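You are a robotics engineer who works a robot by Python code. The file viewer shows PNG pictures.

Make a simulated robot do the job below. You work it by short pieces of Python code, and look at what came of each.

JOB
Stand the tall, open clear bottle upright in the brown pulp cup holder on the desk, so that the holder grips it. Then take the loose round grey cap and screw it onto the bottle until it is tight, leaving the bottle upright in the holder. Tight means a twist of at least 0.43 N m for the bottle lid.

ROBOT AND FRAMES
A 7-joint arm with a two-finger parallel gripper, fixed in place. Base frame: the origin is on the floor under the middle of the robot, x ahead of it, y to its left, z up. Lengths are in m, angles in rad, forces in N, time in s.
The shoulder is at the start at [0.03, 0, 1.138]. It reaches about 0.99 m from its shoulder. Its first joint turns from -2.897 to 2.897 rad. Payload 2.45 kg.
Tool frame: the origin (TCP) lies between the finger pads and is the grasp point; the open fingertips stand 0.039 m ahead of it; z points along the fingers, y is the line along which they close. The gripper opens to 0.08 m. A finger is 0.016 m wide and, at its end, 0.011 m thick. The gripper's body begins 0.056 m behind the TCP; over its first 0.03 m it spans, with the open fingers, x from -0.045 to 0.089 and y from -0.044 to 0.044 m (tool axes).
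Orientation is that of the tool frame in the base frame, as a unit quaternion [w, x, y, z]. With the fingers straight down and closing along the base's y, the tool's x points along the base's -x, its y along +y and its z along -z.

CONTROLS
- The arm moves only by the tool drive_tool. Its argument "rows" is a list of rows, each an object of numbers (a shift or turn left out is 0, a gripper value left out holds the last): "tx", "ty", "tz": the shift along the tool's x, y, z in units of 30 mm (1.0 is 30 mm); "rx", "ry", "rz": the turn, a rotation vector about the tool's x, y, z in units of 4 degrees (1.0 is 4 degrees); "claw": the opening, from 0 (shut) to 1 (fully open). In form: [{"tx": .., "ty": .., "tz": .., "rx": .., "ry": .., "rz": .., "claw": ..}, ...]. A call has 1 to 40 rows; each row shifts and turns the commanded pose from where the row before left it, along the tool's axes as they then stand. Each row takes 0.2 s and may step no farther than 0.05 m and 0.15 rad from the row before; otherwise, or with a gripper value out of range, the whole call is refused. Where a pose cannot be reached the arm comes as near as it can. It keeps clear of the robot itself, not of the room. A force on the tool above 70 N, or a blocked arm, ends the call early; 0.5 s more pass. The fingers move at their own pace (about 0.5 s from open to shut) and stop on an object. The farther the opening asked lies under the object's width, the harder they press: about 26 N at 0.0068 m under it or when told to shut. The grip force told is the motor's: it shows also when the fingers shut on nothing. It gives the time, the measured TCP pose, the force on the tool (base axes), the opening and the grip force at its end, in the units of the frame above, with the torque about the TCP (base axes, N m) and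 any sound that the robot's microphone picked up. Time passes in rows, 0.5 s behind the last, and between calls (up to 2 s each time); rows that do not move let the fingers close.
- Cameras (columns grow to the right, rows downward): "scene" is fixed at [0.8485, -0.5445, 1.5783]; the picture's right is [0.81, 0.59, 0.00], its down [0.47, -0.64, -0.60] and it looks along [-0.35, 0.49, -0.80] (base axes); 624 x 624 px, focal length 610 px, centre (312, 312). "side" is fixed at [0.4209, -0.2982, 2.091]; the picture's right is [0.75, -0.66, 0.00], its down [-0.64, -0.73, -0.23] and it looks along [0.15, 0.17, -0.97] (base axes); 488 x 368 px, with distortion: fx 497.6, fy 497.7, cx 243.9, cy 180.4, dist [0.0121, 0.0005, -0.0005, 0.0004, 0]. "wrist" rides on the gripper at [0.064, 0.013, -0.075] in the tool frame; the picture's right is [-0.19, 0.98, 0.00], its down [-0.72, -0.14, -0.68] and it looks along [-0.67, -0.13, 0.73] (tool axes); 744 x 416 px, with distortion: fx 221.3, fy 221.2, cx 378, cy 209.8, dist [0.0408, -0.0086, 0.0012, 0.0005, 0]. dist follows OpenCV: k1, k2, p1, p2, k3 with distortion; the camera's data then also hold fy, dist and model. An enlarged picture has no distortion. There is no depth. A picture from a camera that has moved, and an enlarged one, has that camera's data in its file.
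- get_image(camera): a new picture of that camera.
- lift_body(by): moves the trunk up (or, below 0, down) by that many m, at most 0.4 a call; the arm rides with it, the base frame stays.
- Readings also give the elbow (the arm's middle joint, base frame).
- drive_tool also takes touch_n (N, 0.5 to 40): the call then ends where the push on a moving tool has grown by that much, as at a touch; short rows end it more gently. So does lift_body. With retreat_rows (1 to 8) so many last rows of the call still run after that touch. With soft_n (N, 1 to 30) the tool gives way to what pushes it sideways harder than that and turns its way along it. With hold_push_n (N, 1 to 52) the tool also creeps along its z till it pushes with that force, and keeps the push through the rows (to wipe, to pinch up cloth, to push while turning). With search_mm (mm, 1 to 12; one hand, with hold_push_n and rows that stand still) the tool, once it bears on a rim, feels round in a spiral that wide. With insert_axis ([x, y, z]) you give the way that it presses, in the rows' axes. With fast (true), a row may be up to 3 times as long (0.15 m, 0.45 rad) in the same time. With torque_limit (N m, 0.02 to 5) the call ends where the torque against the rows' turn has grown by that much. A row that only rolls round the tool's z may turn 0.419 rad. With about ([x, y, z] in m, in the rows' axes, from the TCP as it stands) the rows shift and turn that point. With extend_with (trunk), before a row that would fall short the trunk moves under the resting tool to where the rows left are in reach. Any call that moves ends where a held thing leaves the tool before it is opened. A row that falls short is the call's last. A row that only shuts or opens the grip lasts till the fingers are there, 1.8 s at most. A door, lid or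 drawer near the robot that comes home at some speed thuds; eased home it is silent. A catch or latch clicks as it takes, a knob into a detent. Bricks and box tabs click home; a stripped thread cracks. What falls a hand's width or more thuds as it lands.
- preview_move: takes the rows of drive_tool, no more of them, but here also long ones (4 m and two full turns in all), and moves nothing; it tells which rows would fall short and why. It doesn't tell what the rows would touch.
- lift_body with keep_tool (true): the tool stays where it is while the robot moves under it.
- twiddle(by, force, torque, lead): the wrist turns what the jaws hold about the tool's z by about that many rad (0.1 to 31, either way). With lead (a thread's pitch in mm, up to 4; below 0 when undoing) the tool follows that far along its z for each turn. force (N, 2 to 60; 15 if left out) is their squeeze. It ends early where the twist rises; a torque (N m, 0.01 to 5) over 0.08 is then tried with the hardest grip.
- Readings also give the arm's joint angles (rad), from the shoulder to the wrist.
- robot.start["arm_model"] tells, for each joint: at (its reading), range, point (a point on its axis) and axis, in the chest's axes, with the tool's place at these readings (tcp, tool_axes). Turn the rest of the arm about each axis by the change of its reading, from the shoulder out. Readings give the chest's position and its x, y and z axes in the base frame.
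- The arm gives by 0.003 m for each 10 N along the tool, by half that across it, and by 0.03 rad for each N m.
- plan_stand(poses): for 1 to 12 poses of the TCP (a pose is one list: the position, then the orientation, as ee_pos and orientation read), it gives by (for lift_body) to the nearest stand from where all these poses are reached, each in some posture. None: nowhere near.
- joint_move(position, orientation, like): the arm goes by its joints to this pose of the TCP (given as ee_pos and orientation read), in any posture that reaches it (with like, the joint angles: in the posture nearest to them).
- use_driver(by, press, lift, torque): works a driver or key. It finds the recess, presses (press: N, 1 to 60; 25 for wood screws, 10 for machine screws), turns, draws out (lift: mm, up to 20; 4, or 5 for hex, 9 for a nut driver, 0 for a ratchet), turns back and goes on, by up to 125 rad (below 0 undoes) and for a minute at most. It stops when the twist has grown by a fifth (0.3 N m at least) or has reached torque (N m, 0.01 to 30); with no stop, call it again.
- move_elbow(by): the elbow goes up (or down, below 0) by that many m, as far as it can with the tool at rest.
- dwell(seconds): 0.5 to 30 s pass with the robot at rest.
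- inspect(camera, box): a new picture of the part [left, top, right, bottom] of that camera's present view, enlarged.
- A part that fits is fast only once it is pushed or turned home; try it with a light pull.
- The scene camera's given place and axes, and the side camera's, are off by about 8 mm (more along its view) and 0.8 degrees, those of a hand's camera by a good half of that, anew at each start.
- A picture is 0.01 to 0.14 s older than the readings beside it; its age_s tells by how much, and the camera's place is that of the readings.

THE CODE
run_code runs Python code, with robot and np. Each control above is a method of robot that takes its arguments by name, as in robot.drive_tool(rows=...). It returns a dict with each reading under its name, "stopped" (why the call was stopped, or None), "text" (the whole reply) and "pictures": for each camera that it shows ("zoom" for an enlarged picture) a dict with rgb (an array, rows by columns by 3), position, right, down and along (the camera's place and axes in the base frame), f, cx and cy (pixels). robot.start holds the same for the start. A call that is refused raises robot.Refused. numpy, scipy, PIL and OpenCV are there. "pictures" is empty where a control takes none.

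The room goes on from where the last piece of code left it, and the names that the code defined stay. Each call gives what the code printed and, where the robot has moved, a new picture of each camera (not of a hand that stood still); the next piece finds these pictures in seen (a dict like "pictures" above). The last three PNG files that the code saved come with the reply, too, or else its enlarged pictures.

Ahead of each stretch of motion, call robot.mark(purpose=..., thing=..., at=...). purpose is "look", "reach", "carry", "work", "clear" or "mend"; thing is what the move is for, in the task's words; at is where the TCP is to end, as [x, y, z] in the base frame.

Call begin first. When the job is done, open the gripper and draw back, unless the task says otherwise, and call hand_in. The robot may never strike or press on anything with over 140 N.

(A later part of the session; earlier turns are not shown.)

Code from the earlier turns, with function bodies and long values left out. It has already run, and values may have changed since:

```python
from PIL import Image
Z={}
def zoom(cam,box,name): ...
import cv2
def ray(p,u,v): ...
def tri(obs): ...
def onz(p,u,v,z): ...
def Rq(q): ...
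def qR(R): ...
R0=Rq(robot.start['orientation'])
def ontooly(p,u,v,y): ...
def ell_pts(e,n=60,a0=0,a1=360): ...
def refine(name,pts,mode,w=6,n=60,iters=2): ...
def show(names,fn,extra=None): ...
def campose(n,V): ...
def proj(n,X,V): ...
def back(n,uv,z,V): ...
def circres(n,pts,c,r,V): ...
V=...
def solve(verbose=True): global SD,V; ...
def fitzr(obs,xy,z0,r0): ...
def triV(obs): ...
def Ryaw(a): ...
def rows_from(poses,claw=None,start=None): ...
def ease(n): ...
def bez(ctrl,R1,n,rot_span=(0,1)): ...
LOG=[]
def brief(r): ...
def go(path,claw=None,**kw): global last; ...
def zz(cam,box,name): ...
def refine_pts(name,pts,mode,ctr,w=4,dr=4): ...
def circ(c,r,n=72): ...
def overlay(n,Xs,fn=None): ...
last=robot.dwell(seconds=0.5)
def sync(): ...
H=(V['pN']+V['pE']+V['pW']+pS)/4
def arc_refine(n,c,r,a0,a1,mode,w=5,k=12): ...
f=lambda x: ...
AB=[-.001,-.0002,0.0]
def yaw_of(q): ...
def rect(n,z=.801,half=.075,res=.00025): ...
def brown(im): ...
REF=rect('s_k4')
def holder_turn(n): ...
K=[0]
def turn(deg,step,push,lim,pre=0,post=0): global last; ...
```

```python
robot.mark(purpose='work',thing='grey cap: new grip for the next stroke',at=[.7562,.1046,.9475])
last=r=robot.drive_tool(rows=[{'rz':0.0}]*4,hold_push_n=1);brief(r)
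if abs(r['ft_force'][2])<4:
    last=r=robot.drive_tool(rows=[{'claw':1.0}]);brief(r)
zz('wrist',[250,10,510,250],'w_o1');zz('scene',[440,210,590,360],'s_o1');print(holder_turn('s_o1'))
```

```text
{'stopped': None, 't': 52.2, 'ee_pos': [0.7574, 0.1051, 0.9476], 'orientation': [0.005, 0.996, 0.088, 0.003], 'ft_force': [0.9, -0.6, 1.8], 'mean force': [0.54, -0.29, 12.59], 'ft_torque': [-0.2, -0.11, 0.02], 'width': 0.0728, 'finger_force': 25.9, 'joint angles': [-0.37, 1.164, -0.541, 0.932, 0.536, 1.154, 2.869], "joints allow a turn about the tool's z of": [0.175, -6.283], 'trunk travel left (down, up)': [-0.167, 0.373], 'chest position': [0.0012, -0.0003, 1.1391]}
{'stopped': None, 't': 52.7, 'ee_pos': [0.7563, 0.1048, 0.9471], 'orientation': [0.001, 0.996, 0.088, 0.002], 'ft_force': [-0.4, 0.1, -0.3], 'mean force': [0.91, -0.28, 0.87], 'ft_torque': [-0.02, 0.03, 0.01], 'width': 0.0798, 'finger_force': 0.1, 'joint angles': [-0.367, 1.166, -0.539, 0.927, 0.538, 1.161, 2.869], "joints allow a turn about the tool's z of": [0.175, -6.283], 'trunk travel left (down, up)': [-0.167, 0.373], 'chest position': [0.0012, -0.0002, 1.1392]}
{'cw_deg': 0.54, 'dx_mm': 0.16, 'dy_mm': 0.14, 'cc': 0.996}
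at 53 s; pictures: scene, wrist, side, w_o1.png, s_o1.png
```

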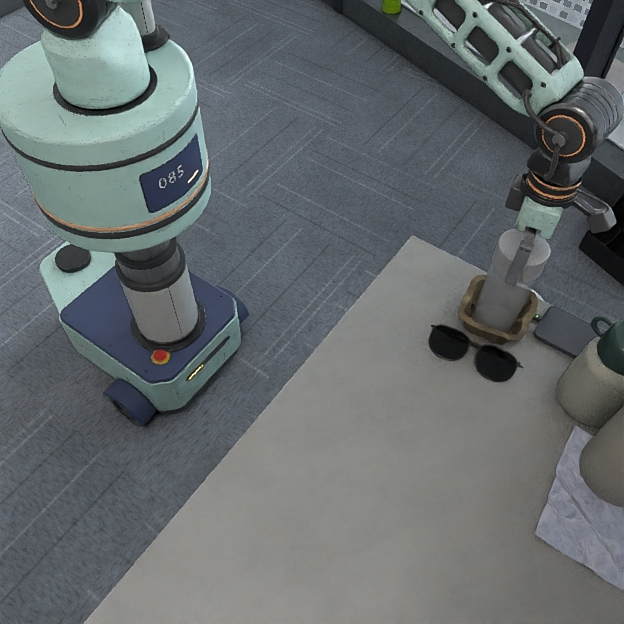

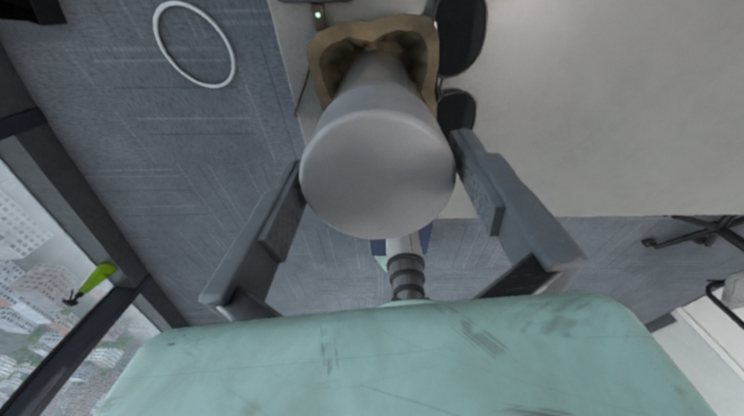

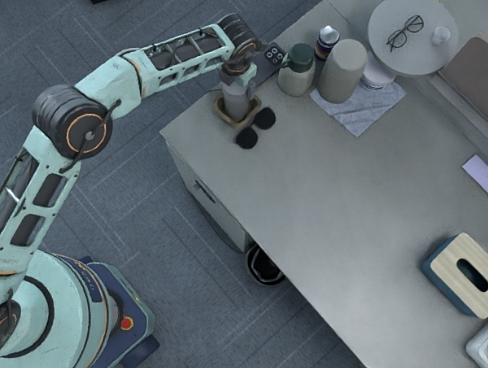

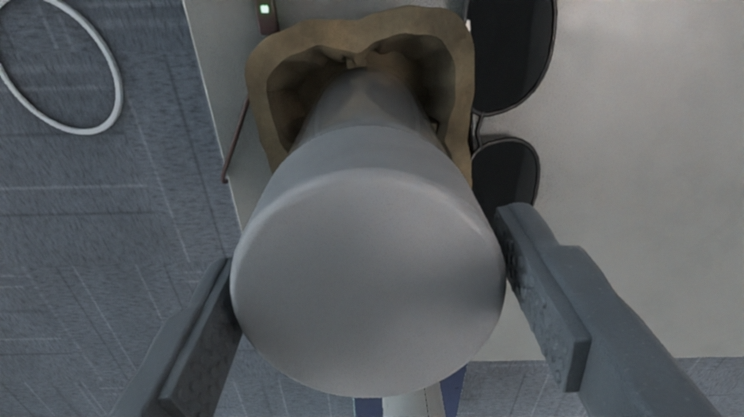

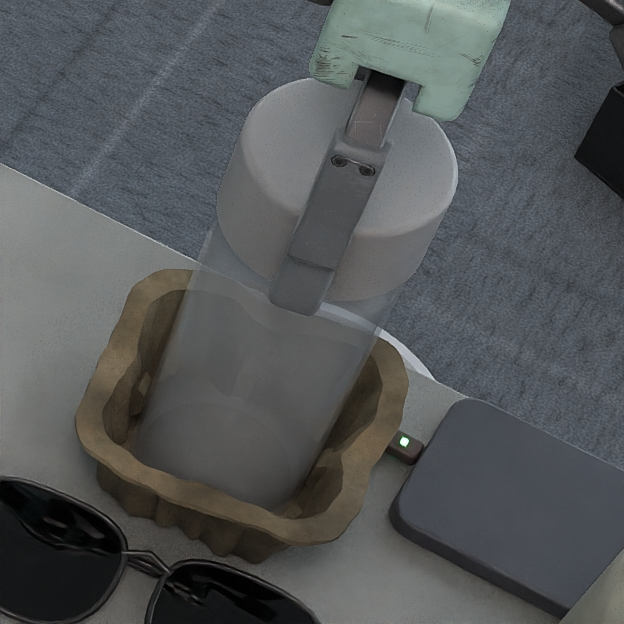

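```python
st=np.diff(np.r_[0,ease(13)])*180
last=r=robot.drive_tool(rows=[{'rz':float(-a/4)} for a in st]);brief(r)
err=np.array([.7563,.1047,.9472])-r['ee_pos'];print(err)
if not r['stopped'] and np.abs(err).max()<.002:
    t=Rq(r['orientation']).T@(err*.5)/.03
    last=r=robot.drive_tool(rows=[{'tx':float(t[0]),'ty':float(t[1]),'claw':.95},{'claw':.85},{'claw':0.0}]);brief(r)
zz('wrist',[250,10,510,250],'w_o2');zz('scene',[440,210,590,360],'s_o2');print(holder_turn('s_o2'))
```

```text
{'stopped': None, 't': 55.8, 'ee_pos': [0.7577, 0.1046, 0.9471], 'orientation': [0.0, -0.087, 0.996, 0.0], 'ft_force': [0.2, 0.4, -0.1], 'ft_torque': [0.02, 0.02, -0.03], 'width': 0.0798, 'finger_force': 0.1, 'joint angles': [-0.122, 1.114, 0.049, 0.92, -0.049, 1.108, -0.009], "joints allow a turn about the tool's z of": [3.316, -3.316], 'trunk travel left (down, up)': [-0.167, 0.373], 'chest position': [0.0013, -0.0002, 1.1393]}
[-0.0014  0.0001  0.0001]
{'stopped': None, 't': 57.2, 'ee_pos': [0.757, 0.1053, 0.9463], 'orientation': [-0.001, -0.087, 0.996, 0.0], 'ft_force': [-0.7, -0.5, -0.2], 'mean force': [-0.07, -0.11, 0.36], 'ft_torque': [0.01, 0.04, -0.02], 'width': 0.0725, 'finger_force': 25.2, 'joint angles': [-0.122, 1.114, 0.049, 0.922, -0.049, 1.11, -0.009], "joints allow a turn about the tool's z of": [3.316, -3.316], 'trunk travel left (down, up)': [-0.167, 0.373], 'chest position': [0.0013, -0.0002, 1.1392]}
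{'cw_deg': 0.5, 'dx_mm': 0.21, 'dy_mm': 0.09, 'cc': 0.997}
at 57 s; pictures: scene, wrist, side, w_o2.png, s_o2.png
```

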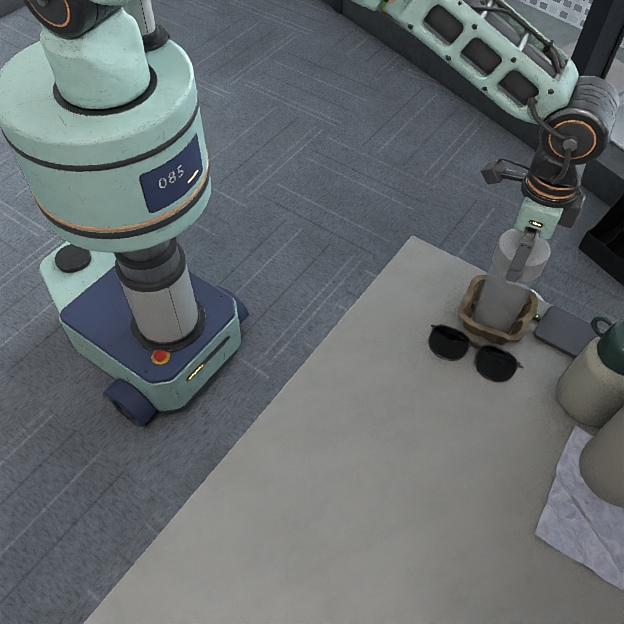

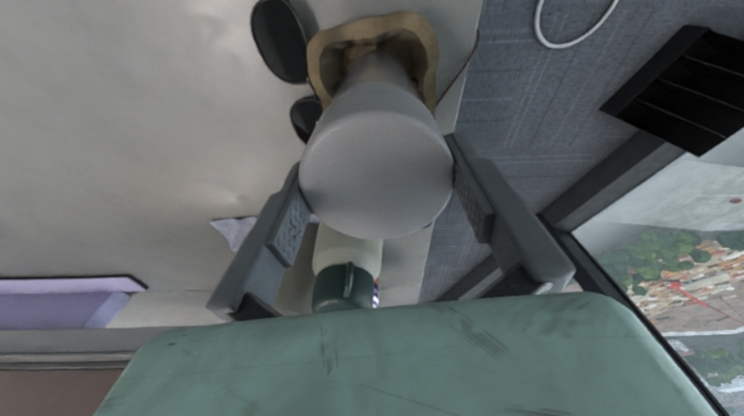

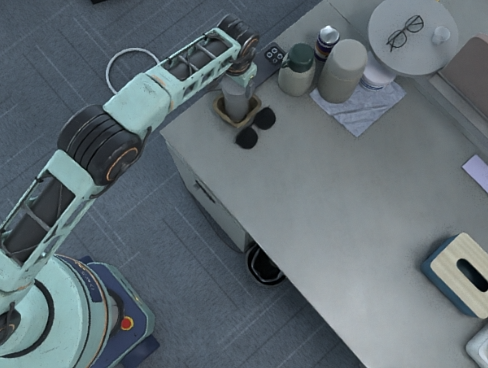

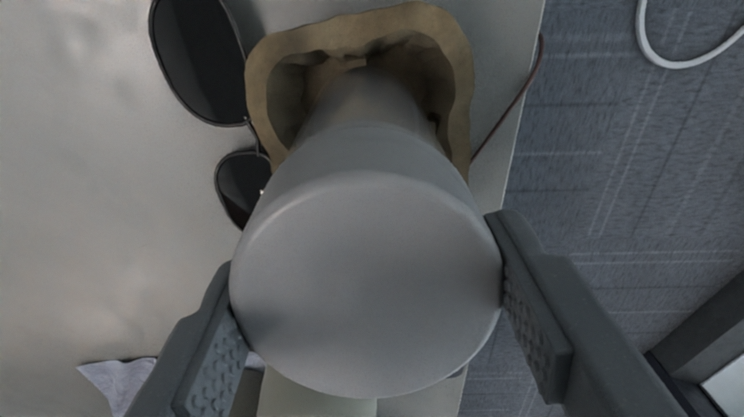

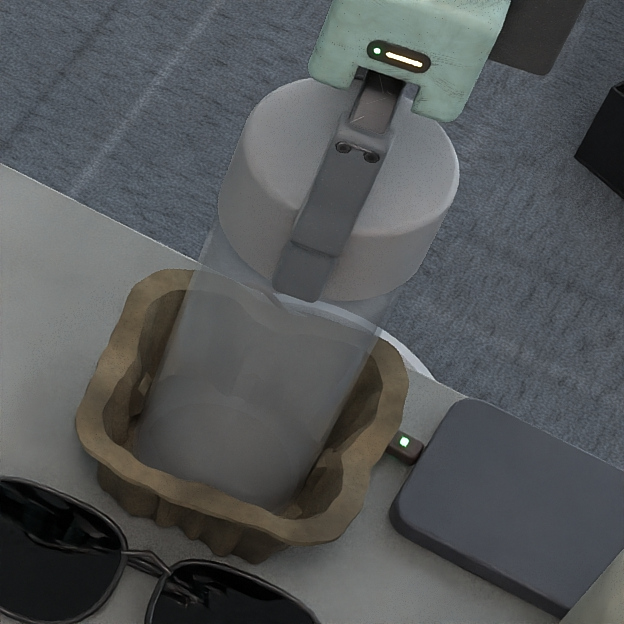

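```python
AB=[-.0003,0.0,0.0]
robot.mark(purpose='work',thing='grey cap: screw tight',at=[.7567,.105,.945])
r=turn(28,4,32,0.3,pre=4)
```

```text
{'stopped': 'stopped in row 7: the torque grew by the amount asked; the commanded pose is now the measured one', 't': 59.4, 'ee_pos': [0.7571, 0.1056, 0.9469], 'orientation': [0.002, -0.016, 1.0, 0.0], 'ft_force': [-2.1, 0.0, 2.5], 'ft_torque': [-0.05, 0.11, 0.01], 'width': 0.0725, 'finger_force': 25.3, 'joint angles': [-0.136, 1.115, 0.021, 0.916, -0.021, 1.107, 0.12], "joints allow a turn about the tool's z of": [3.142, -3.491], 'trunk travel left (down, up)': [-0.167, 0.373], 'chest position': [0.0009, -0.0003, 1.1389], 'stopped in row 7': 'the torque grew by the amount asked; the commanded pose is now the measured one'}
yaw 1.8 holder {'cw_deg': 0.51, 'dx_mm': 0.53, 'dy_mm': 0.1, 'cc': 0.994}
at 59 s; pictures: scene, wrist, side, w_t4.png, s_t4.png
```

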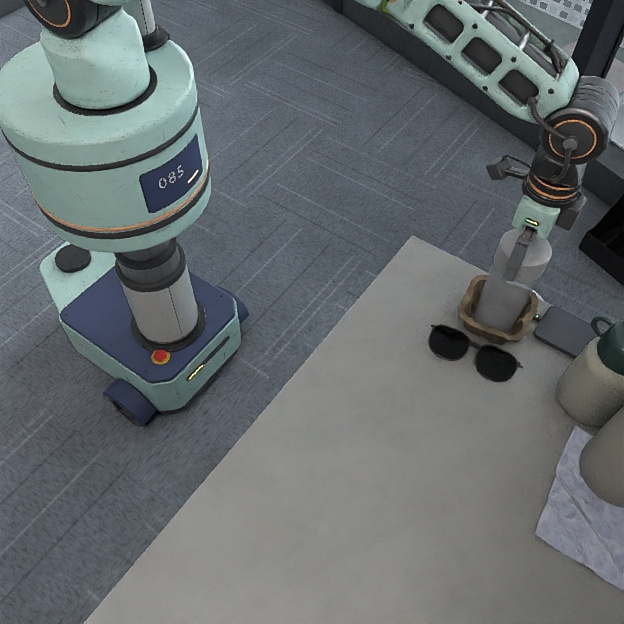

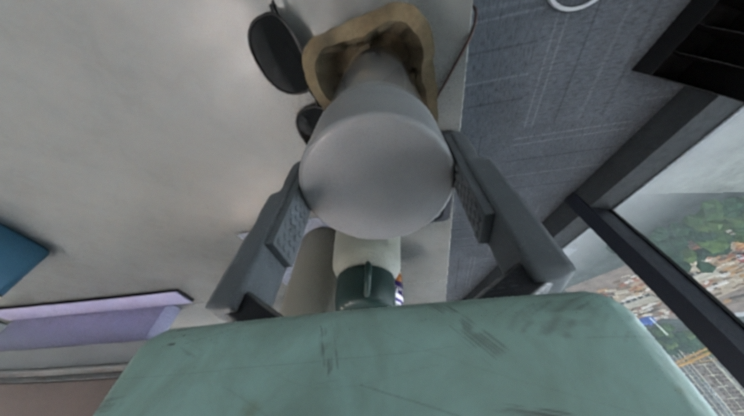

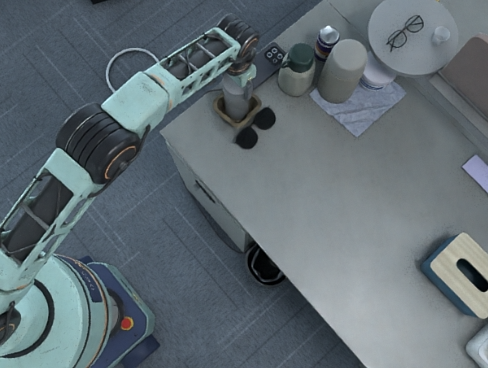

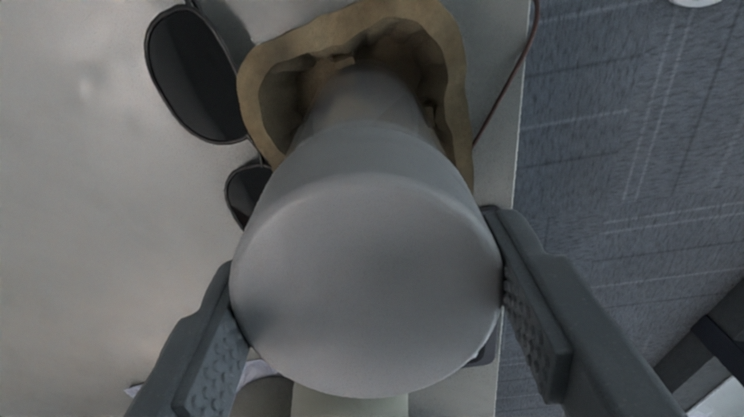

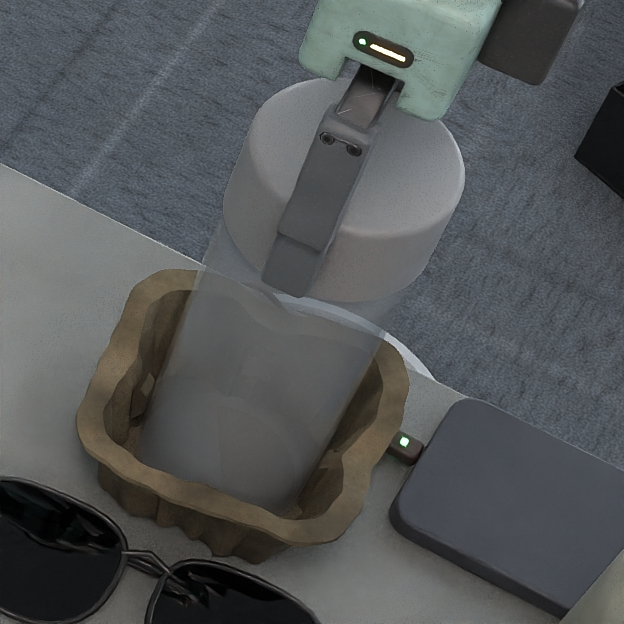

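```python
r=turn(10,1.25,35,0.68,pre=4,post=1)
```

```text
{'stopped': None, 't': 63.2, 'ee_pos': [0.7576, 0.1058, 0.9465], 'orientation': [0.009, 0.063, 0.998, 0.002], 'ft_force': [-3.2, 1.4, 35.3], 'ft_torque': [0.04, 0.16, 0.31], 'width': 0.0725, 'finger_force': 25.0, 'joint angles': [-0.15, 1.121, -0.01, 0.913, 0.01, 1.093, 0.267], "joints allow a turn about the tool's z of": [2.967, -3.665], 'trunk travel left (down, up)': [-0.167, 0.373], 'chest position': [-0.0026, -0.0004, 1.1379]}
yaw -7.2 holder {'cw_deg': 1.12, 'dx_mm': 1.24, 'dy_mm': 0.23, 'cc': 0.989}
at 63 s; pictures: scene, wrist, side, w_t5.png, s_t5.png
```

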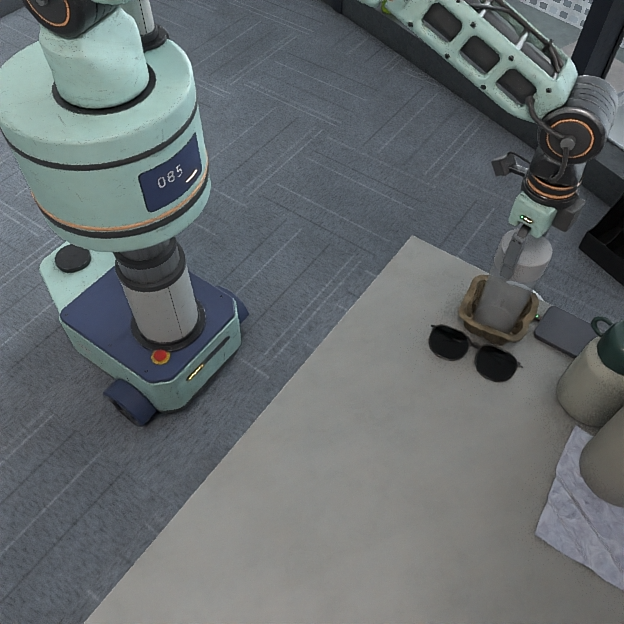

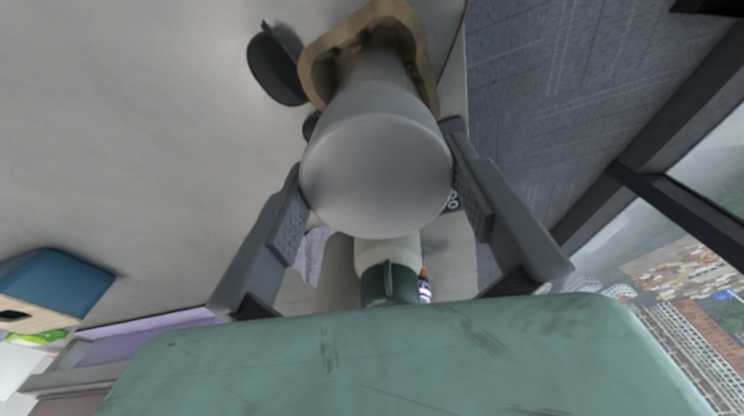

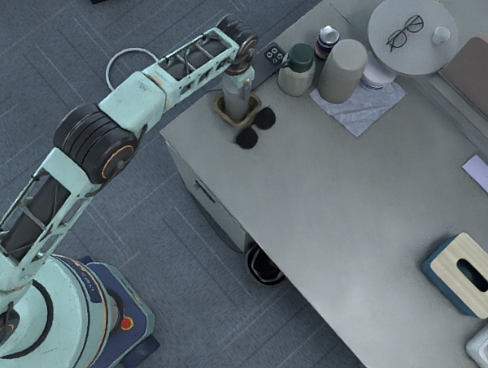

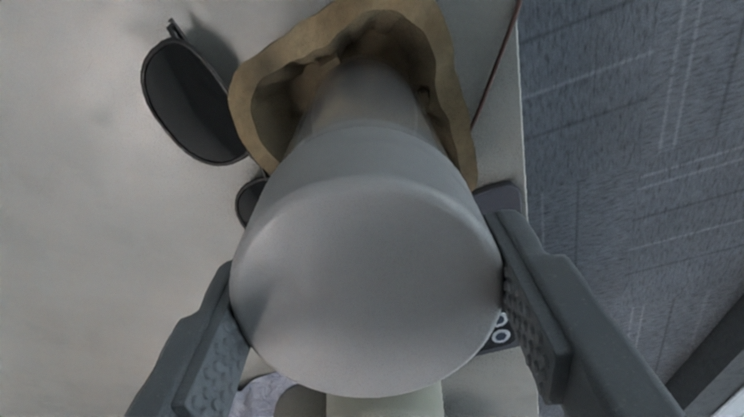

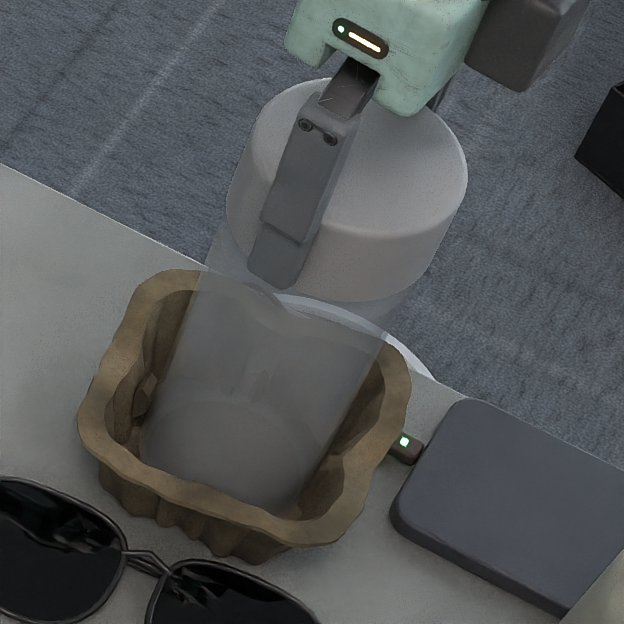

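```python
def turn2(deg,step,push,lim,shift=(0,0,0),tilt=(0,0,0),ncorr=3,pre=0,post=1):
    global last
    Re=Rq(last['orientation']);n=int(np.ceil(abs(deg)/step))
    rows=[{'rz':0.0} for _ in range(pre)]+[{'rz':deg/n/4} for _ in range(n)]+[{'rz':0.0} for _ in range(post)]
    t=Re.T@np.array(shift)/.03/ncorr;w=Re.T@np.array(tilt)/np.radians(4)/ncorr
    for row in rows[:ncorr]: row.update(tx=float(t[0]),ty=float(t[1]),rx=float(w[0]),ry=float(w[1]))
    kw={} if lim is None else {'torque_limit':lim}
    last=r=robot.drive_tool(rows=rows,hold_push_n=push,**kw);LOG.append({k:r[k] for k in r if k!='pictures'});brief(r)
    K[0]+=1;nm='s_t%d'%K[0];zz('wrist',[250,10,510,250],'w_t%d'%K[0]);zz('scene',[440,210,590,360],nm)
    print('yaw',round(yaw_of(r['orientation']),1),'toolz',Rq(r['orientation'])[:,2].round(4),'holder',holder_turn(nm))
    return r
zz('wrist',[315,40,435,108],'w_f5');zz('scene',[465,265,545,345],'s_f5');zz('side',[208,80,268,125],'d_f5')
zt=Rq(last['orientation'])[:,2];tl=np.cross(zt,[0,0,-1.])*.75;print(tl)
r=turn2(10,1.25,36,0.4,shift=(-.0012,0,0),tilt=tl)
```

```text
[-0.00214338  0.01366121  0.        ]
{'stopped': None, 't': 66.6, 'ee_pos': [0.7576, 0.1057, 0.9464], 'orientation': [0.008, 0.151, 0.988, 0.001], 'ft_force': [-1.3, 1.1, 37.7], 'ft_torque': [-0.07, -0.09, 0.33], 'width': 0.0725, 'finger_force': 24.4, 'joint angles': [-0.166, 1.121, -0.045, 0.913, 0.045, 1.093, 0.428], "joints allow a turn about the tool's z of": [2.793, -3.84], 'trunk travel left (down, up)': [-0.167, 0.373], 'chest position': [-0.0025, -0.0004, 1.1379]}
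yaw -17.4 toolz [ 0.0161 -0.0004 -0.9999] holder {'cw_deg': 1.9, 'dx_mm': 1.65, 'dy_mm': 0.25, 'cc': 0.983}
at 67 s; pictures: scene, wrist, side, d_f5.png, w_t6.png, s_t6.png
```

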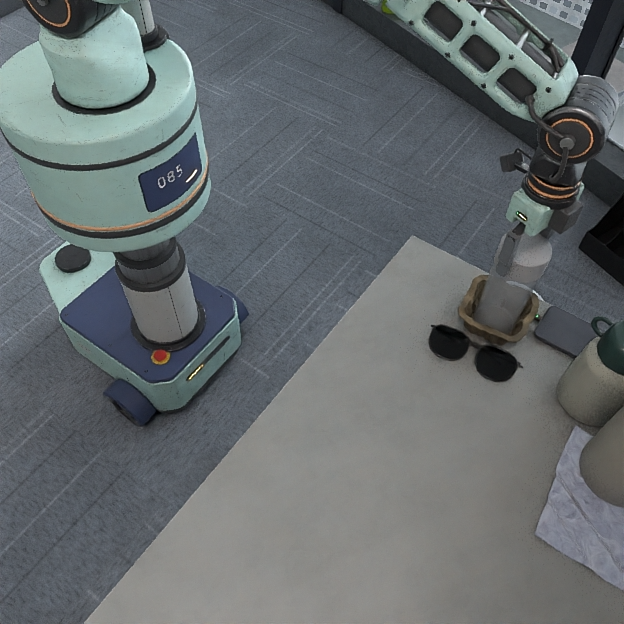

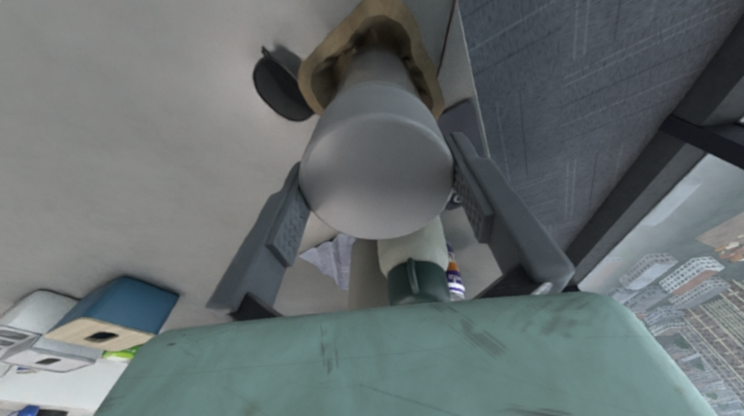

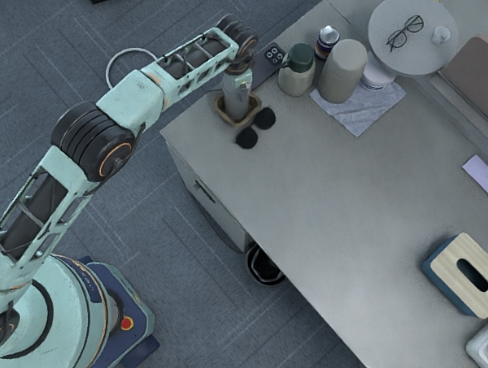

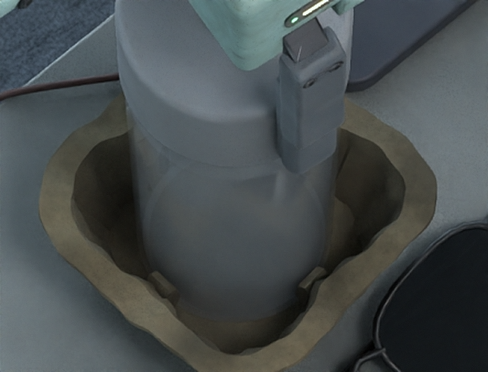

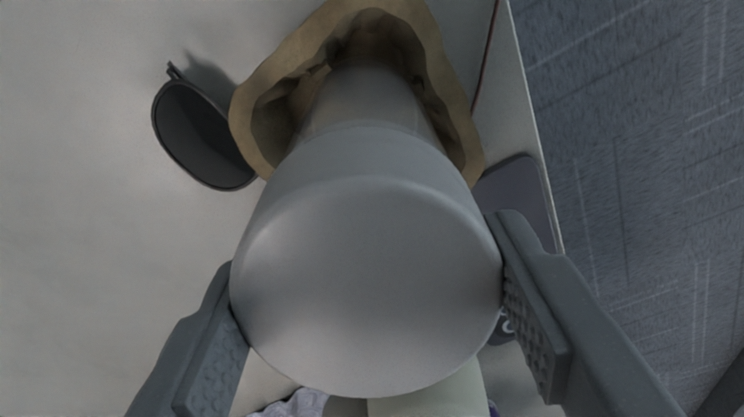

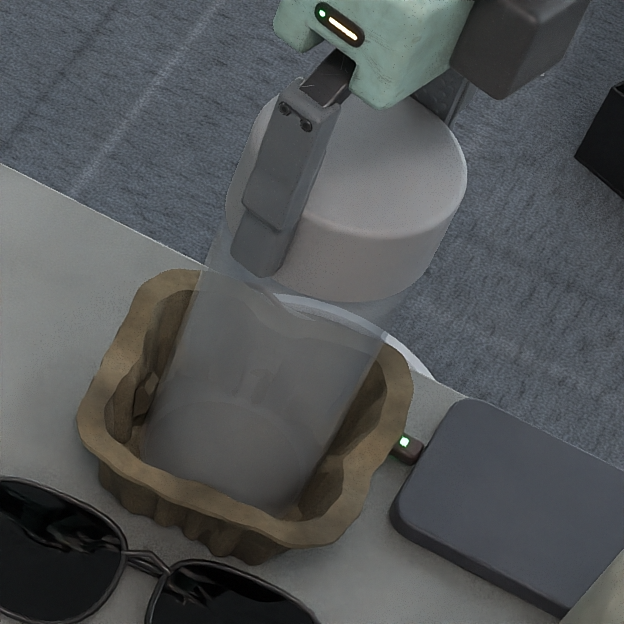

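```python
zz('wrist',[315,40,435,108],'w_f6');zz('scene',[465,265,545,345],'s_f6');zz('side',[208,80,268,125],'d_f6')
last=r=robot.dwell(seconds=0.5);brief(r)
def enh(im):
    g=cv2.cvtColor(im,cv2.COLOR_RGB2GRAY);return cv2.createCLAHE(5,(4,4)).apply(g)
Image.fromarray(np.hstack([enh(Z['w_f5']['rgb']),enh(Z['w_f6']['rgb'])])).save('o1.png')
Image.fromarray(np.hstack([enh(Z['s_f5']['rgb']),enh(Z['s_f6']['rgb'])])).save('o2.png')
Image.fromarray(np.hstack([enh(Z['d_f5']['rgb']),enh(Z['d_f6']['rgb'])])).save('o3.png')
```

```text
{'stopped': None, 't': 67.1, 'ee_pos': [0.7576, 0.1057, 0.9464], 'orientation': [0.008, 0.153, 0.988, 0.002], 'ft_force': [-1.5, 1.3, 37.5], 'mean force': [-1.36, 1.04, 36.92], 'ft_torque': [-0.08, -0.08, 0.21], 'width': 0.0725, 'finger_force': 25.3, 'joint angles': [-0.166, 1.121, -0.047, 0.913, 0.045, 1.094, 0.433], 'trunk travel left (down, up)': [-0.167, 0.373], 'chest position': [-0.0024, -0.0004, 1.1379]}
at 67 s; pictures: scene, wrist, side, o1.png, o2.png, o3.png
```

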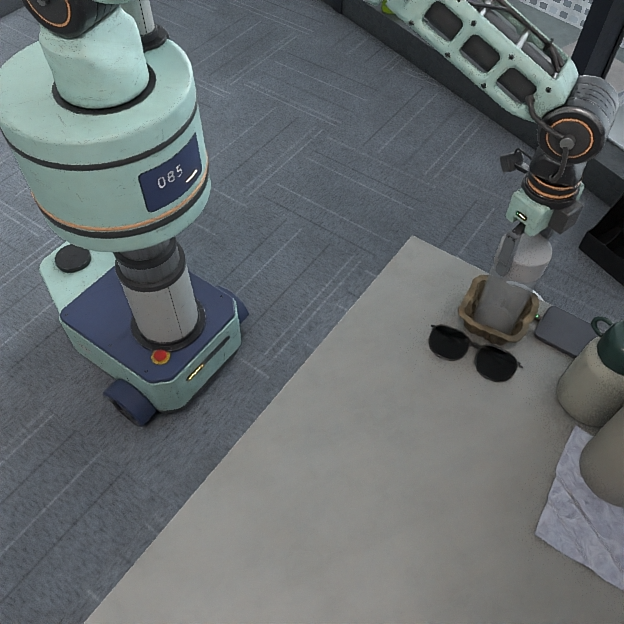

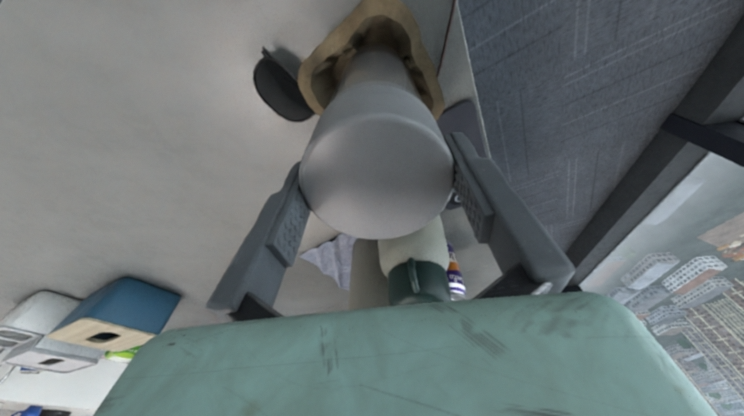

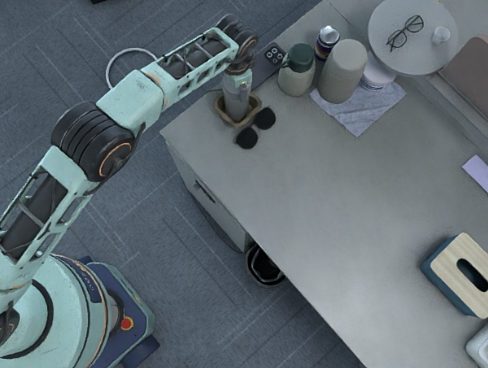

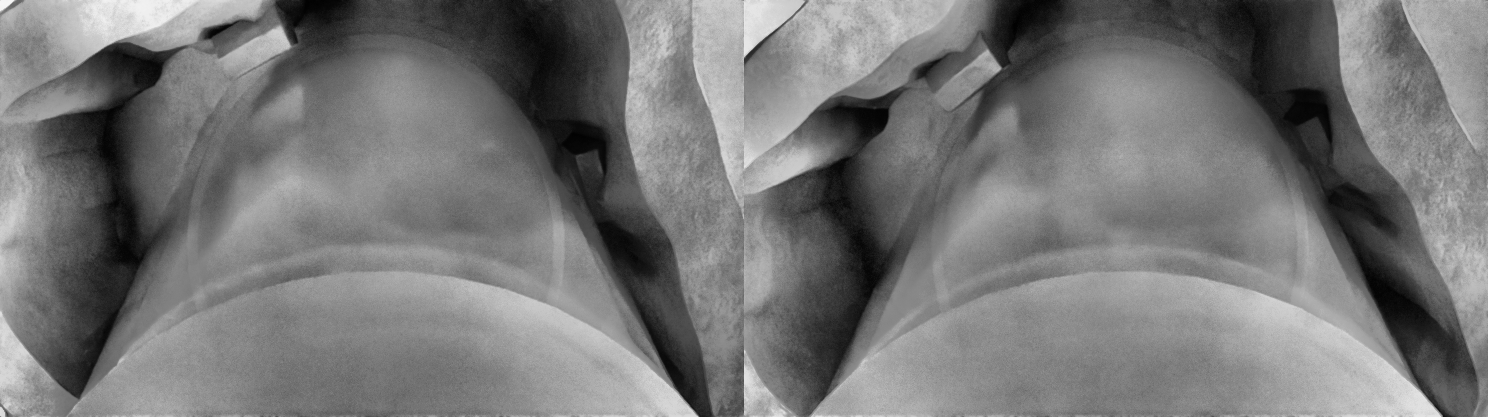

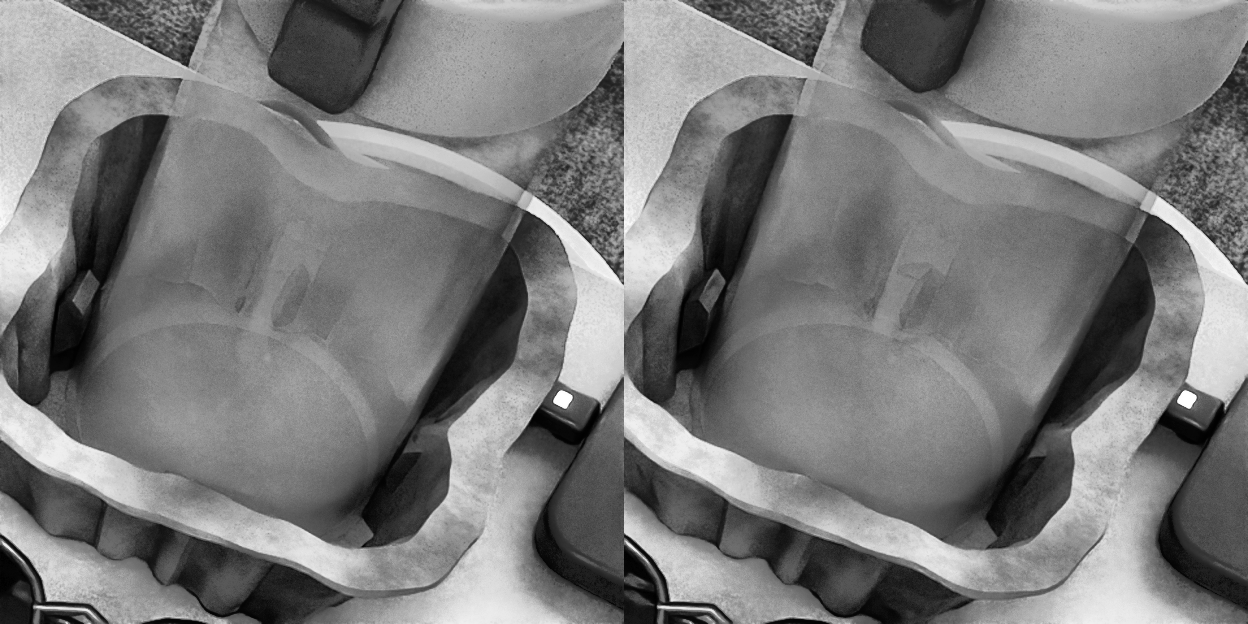

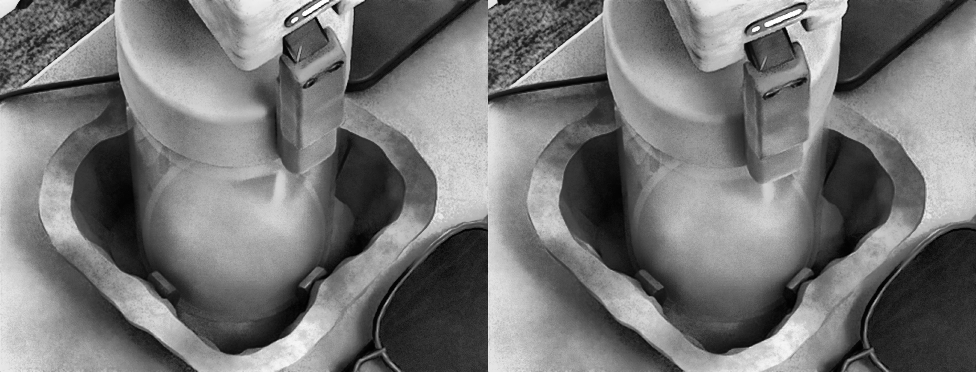

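```python
last=r=robot.dwell(seconds=1.5);brief(r)
r=turn2(14,1.75,43,0.55,shift=(-.0005,0,0),pre=2,post=0)
```

```text
{'stopped': None, 't': 68.6, 'ee_pos': [0.7576, 0.1056, 0.9464], 'orientation': [0.008, 0.156, 0.988, 0.002], 'ft_force': [-2.5, 0.6, 36.8], 'mean force': [-1.71, 0.74, 36.88], 'ft_torque': [-0.09, -0.06, 0.05], 'width': 0.0725, 'finger_force': 24.5, 'joint angles': [-0.166, 1.122, -0.047, 0.913, 0.047, 1.094, 0.436], 'trunk travel left (down, up)': [-0.167, 0.373], 'chest position': [-0.0024, -0.0004, 1.1379]}
{'stopped': None, 't': 71.9, 'ee_pos': [0.7575, 0.1056, 0.9463], 'orientation': [0.007, 0.269, 0.963, 0.002], 'ft_force': [-1.2, 1.4, 44.5], 'ft_torque': [-0.2, -0.09, 0.42], 'width': 0.0725, 'finger_force': 24.9, 'joint angles': [-0.185, 1.126, -0.093, 0.908, 0.091, 1.1, 0.648], "joints allow a turn about the tool's z of": [2.618, -4.014], 'trunk travel left (down, up)': [-0.167, 0.373], 'chest position': [-0.0029, -0.0004, 1.1379]}
yaw -31.2 toolz [ 0.0146  0.0001 -0.9999] holder {'cw_deg': 2.62, 'dx_mm': 1.97, 'dy_mm': 0.08, 'cc': 0.979}
at 72 s; pictures: scene, wrist, side, w_t7.png, s_t7.png
```

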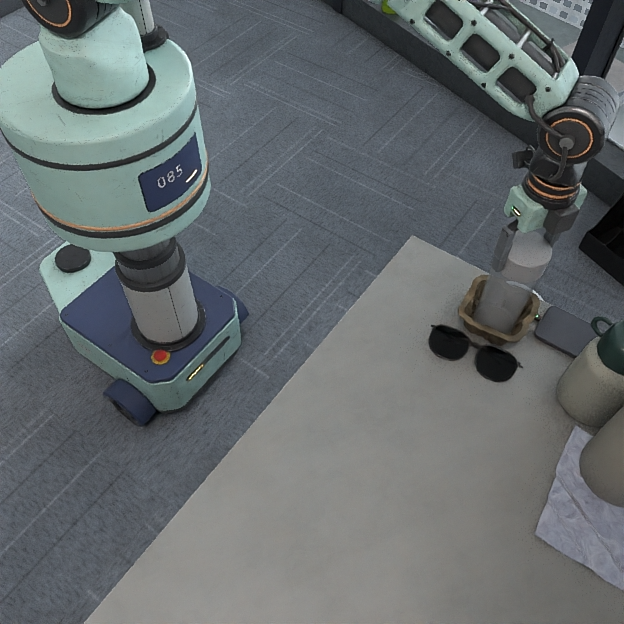

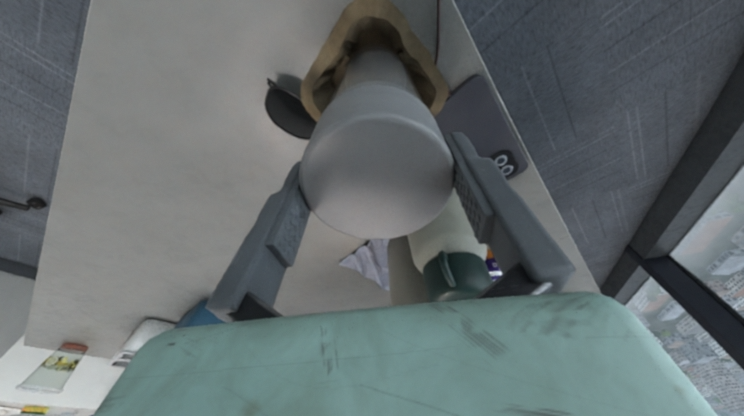

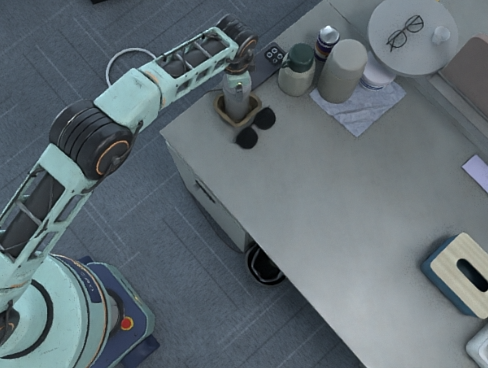

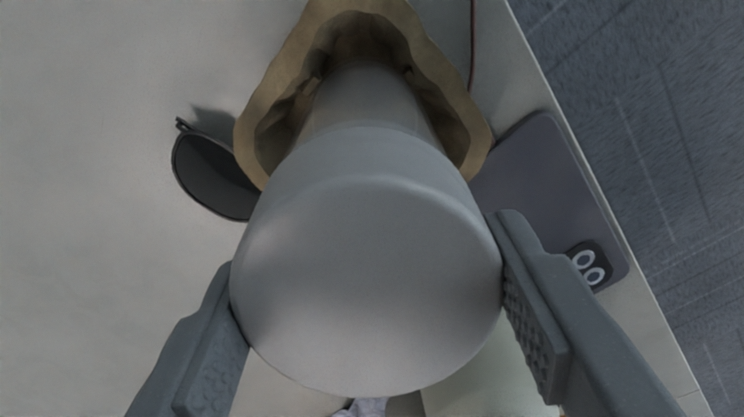

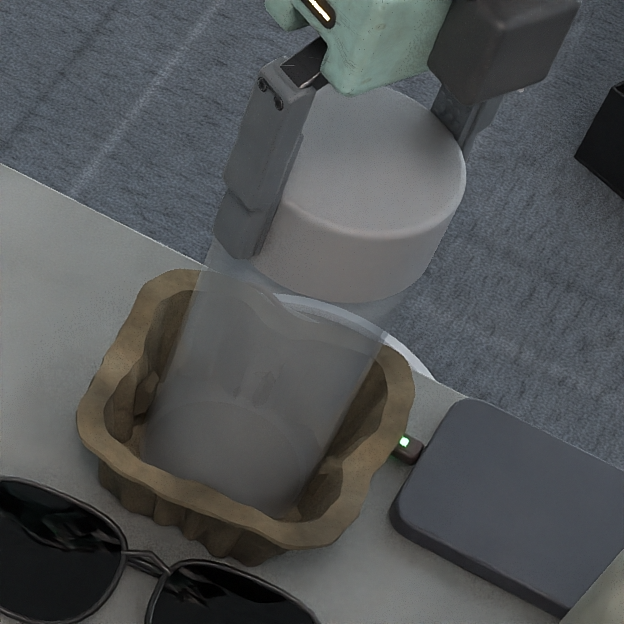

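```python
r=turn2(14,2.4,52,0.65,pre=2,post=0)
```

```text
{'stopped': None, 't': 73.9, 'ee_pos': [0.758, 0.1055, 0.9462], 'orientation': [0.007, 0.379, 0.925, 0.001], 'ft_force': [-0.8, 0.3, 51.2], 'ft_torque': [-0.25, 0.02, 0.55], 'width': 0.0725, 'finger_force': 24.9, 'joint angles': [-0.204, 1.134, -0.14, 0.895, 0.136, 1.11, 0.864], "joints allow a turn about the tool's z of": [2.443, -4.189], 'trunk travel left (down, up)': [-0.167, 0.373], 'chest position': [-0.0035, -0.0007, 1.1389]}
yaw -44.6 toolz [ 0.0137 -0.0035 -0.9999] holder {'cw_deg': 3.06, 'dx_mm': 2.17, 'dy_mm': 0.04, 'cc': 0.973}
at 74 s; pictures: scene, wrist, side, w_t8.png, s_t8.png
```

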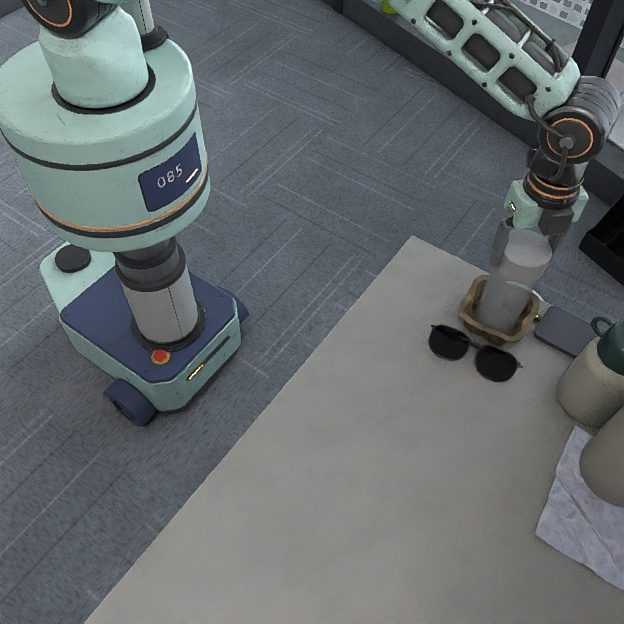

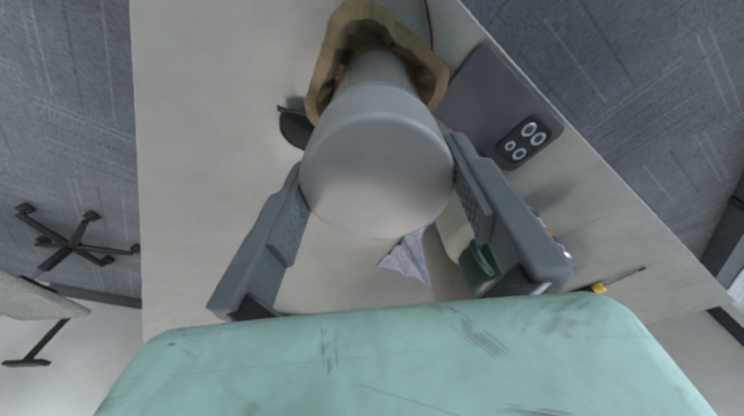

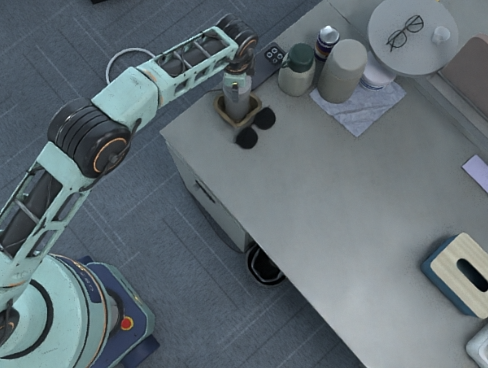

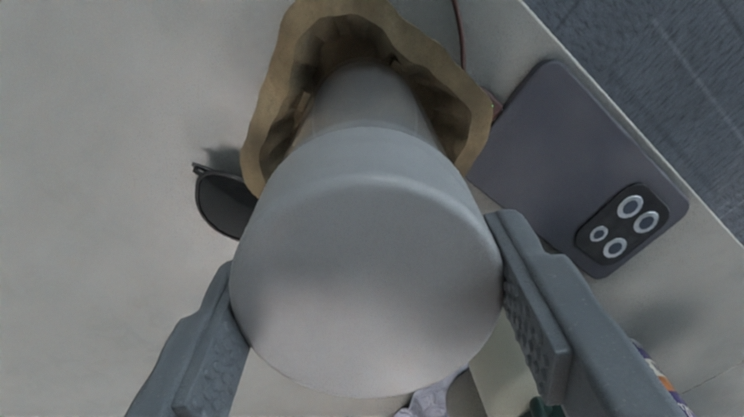

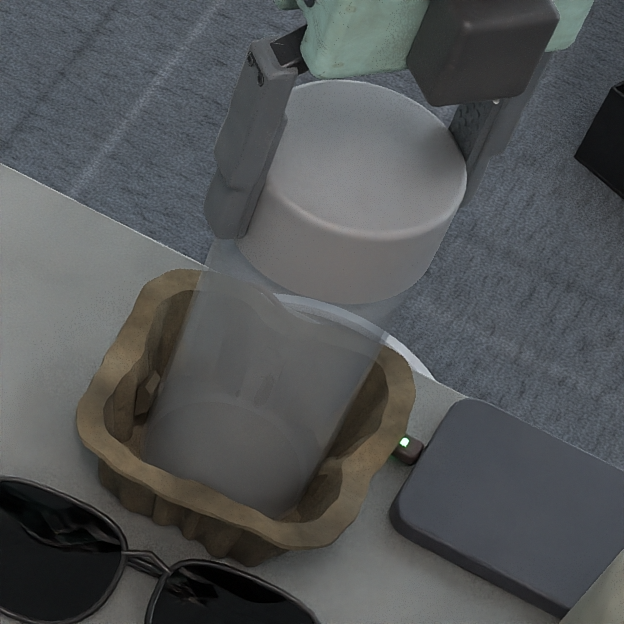

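```python
r=turn2(13,2.2,52,0.65,pre=0,post=0);print(r['text'])
```

```text
{'stopped': None, 't': 75.5, 'ee_pos': [0.758, 0.1057, 0.946], 'orientation': [0.005, 0.484, 0.875, 0.001], 'ft_force': [-1.9, 1.2, 52.2], 'ft_torque': [-0.19, 0.07, 0.58], 'width': 0.0725, 'finger_force': 25.1, 'joint angles': [-0.222, 1.14, -0.183, 0.892, 0.18, 1.117, 1.077], "joints allow a turn about the tool's z of": [2.094, -4.538], 'trunk travel left (down, up)': [-0.167, 0.373], 'chest position': [-0.0036, -0.0007, 1.1389]}
yaw -57.9 toolz [ 0.0097 -0.0031 -0.9999] holder {'cw_deg': 3.65, 'dx_mm': 2.32, 'dy_mm': -0.08, 'cc': 0.97}
t: 75.5
ee_pos: [0.758, 0.1057, 0.946]
orientation: [0.005, 0.484, 0.875, 0.001]
ft_force: [-1.9, 1.2, 52.2]
ft_torque: [-0.19, 0.07, 0.58]
width: 0.0725
finger_force: 25.1
joint angles: [-0.222, 1.14, -0.183, 0.892, 0.18, 1.117, 1.077]
elbow: [0.4073, 0.0755, 1.2728]
joints allow a turn about the tool's z of: [2.094, -4.538]
trunk travel left (down, up): [-0.167, 0.373]
chest position: [-0.0036, -0.0007, 1.1389]
chest axes: [[1.0, -0.0001, 0.0034], [0.0001, 1.0, 0.0003], [-0.0034, -0.0003, 1.0]]
at 76 s; pictures: scene, wrist, side, w_t9.png, s_t9.png
```

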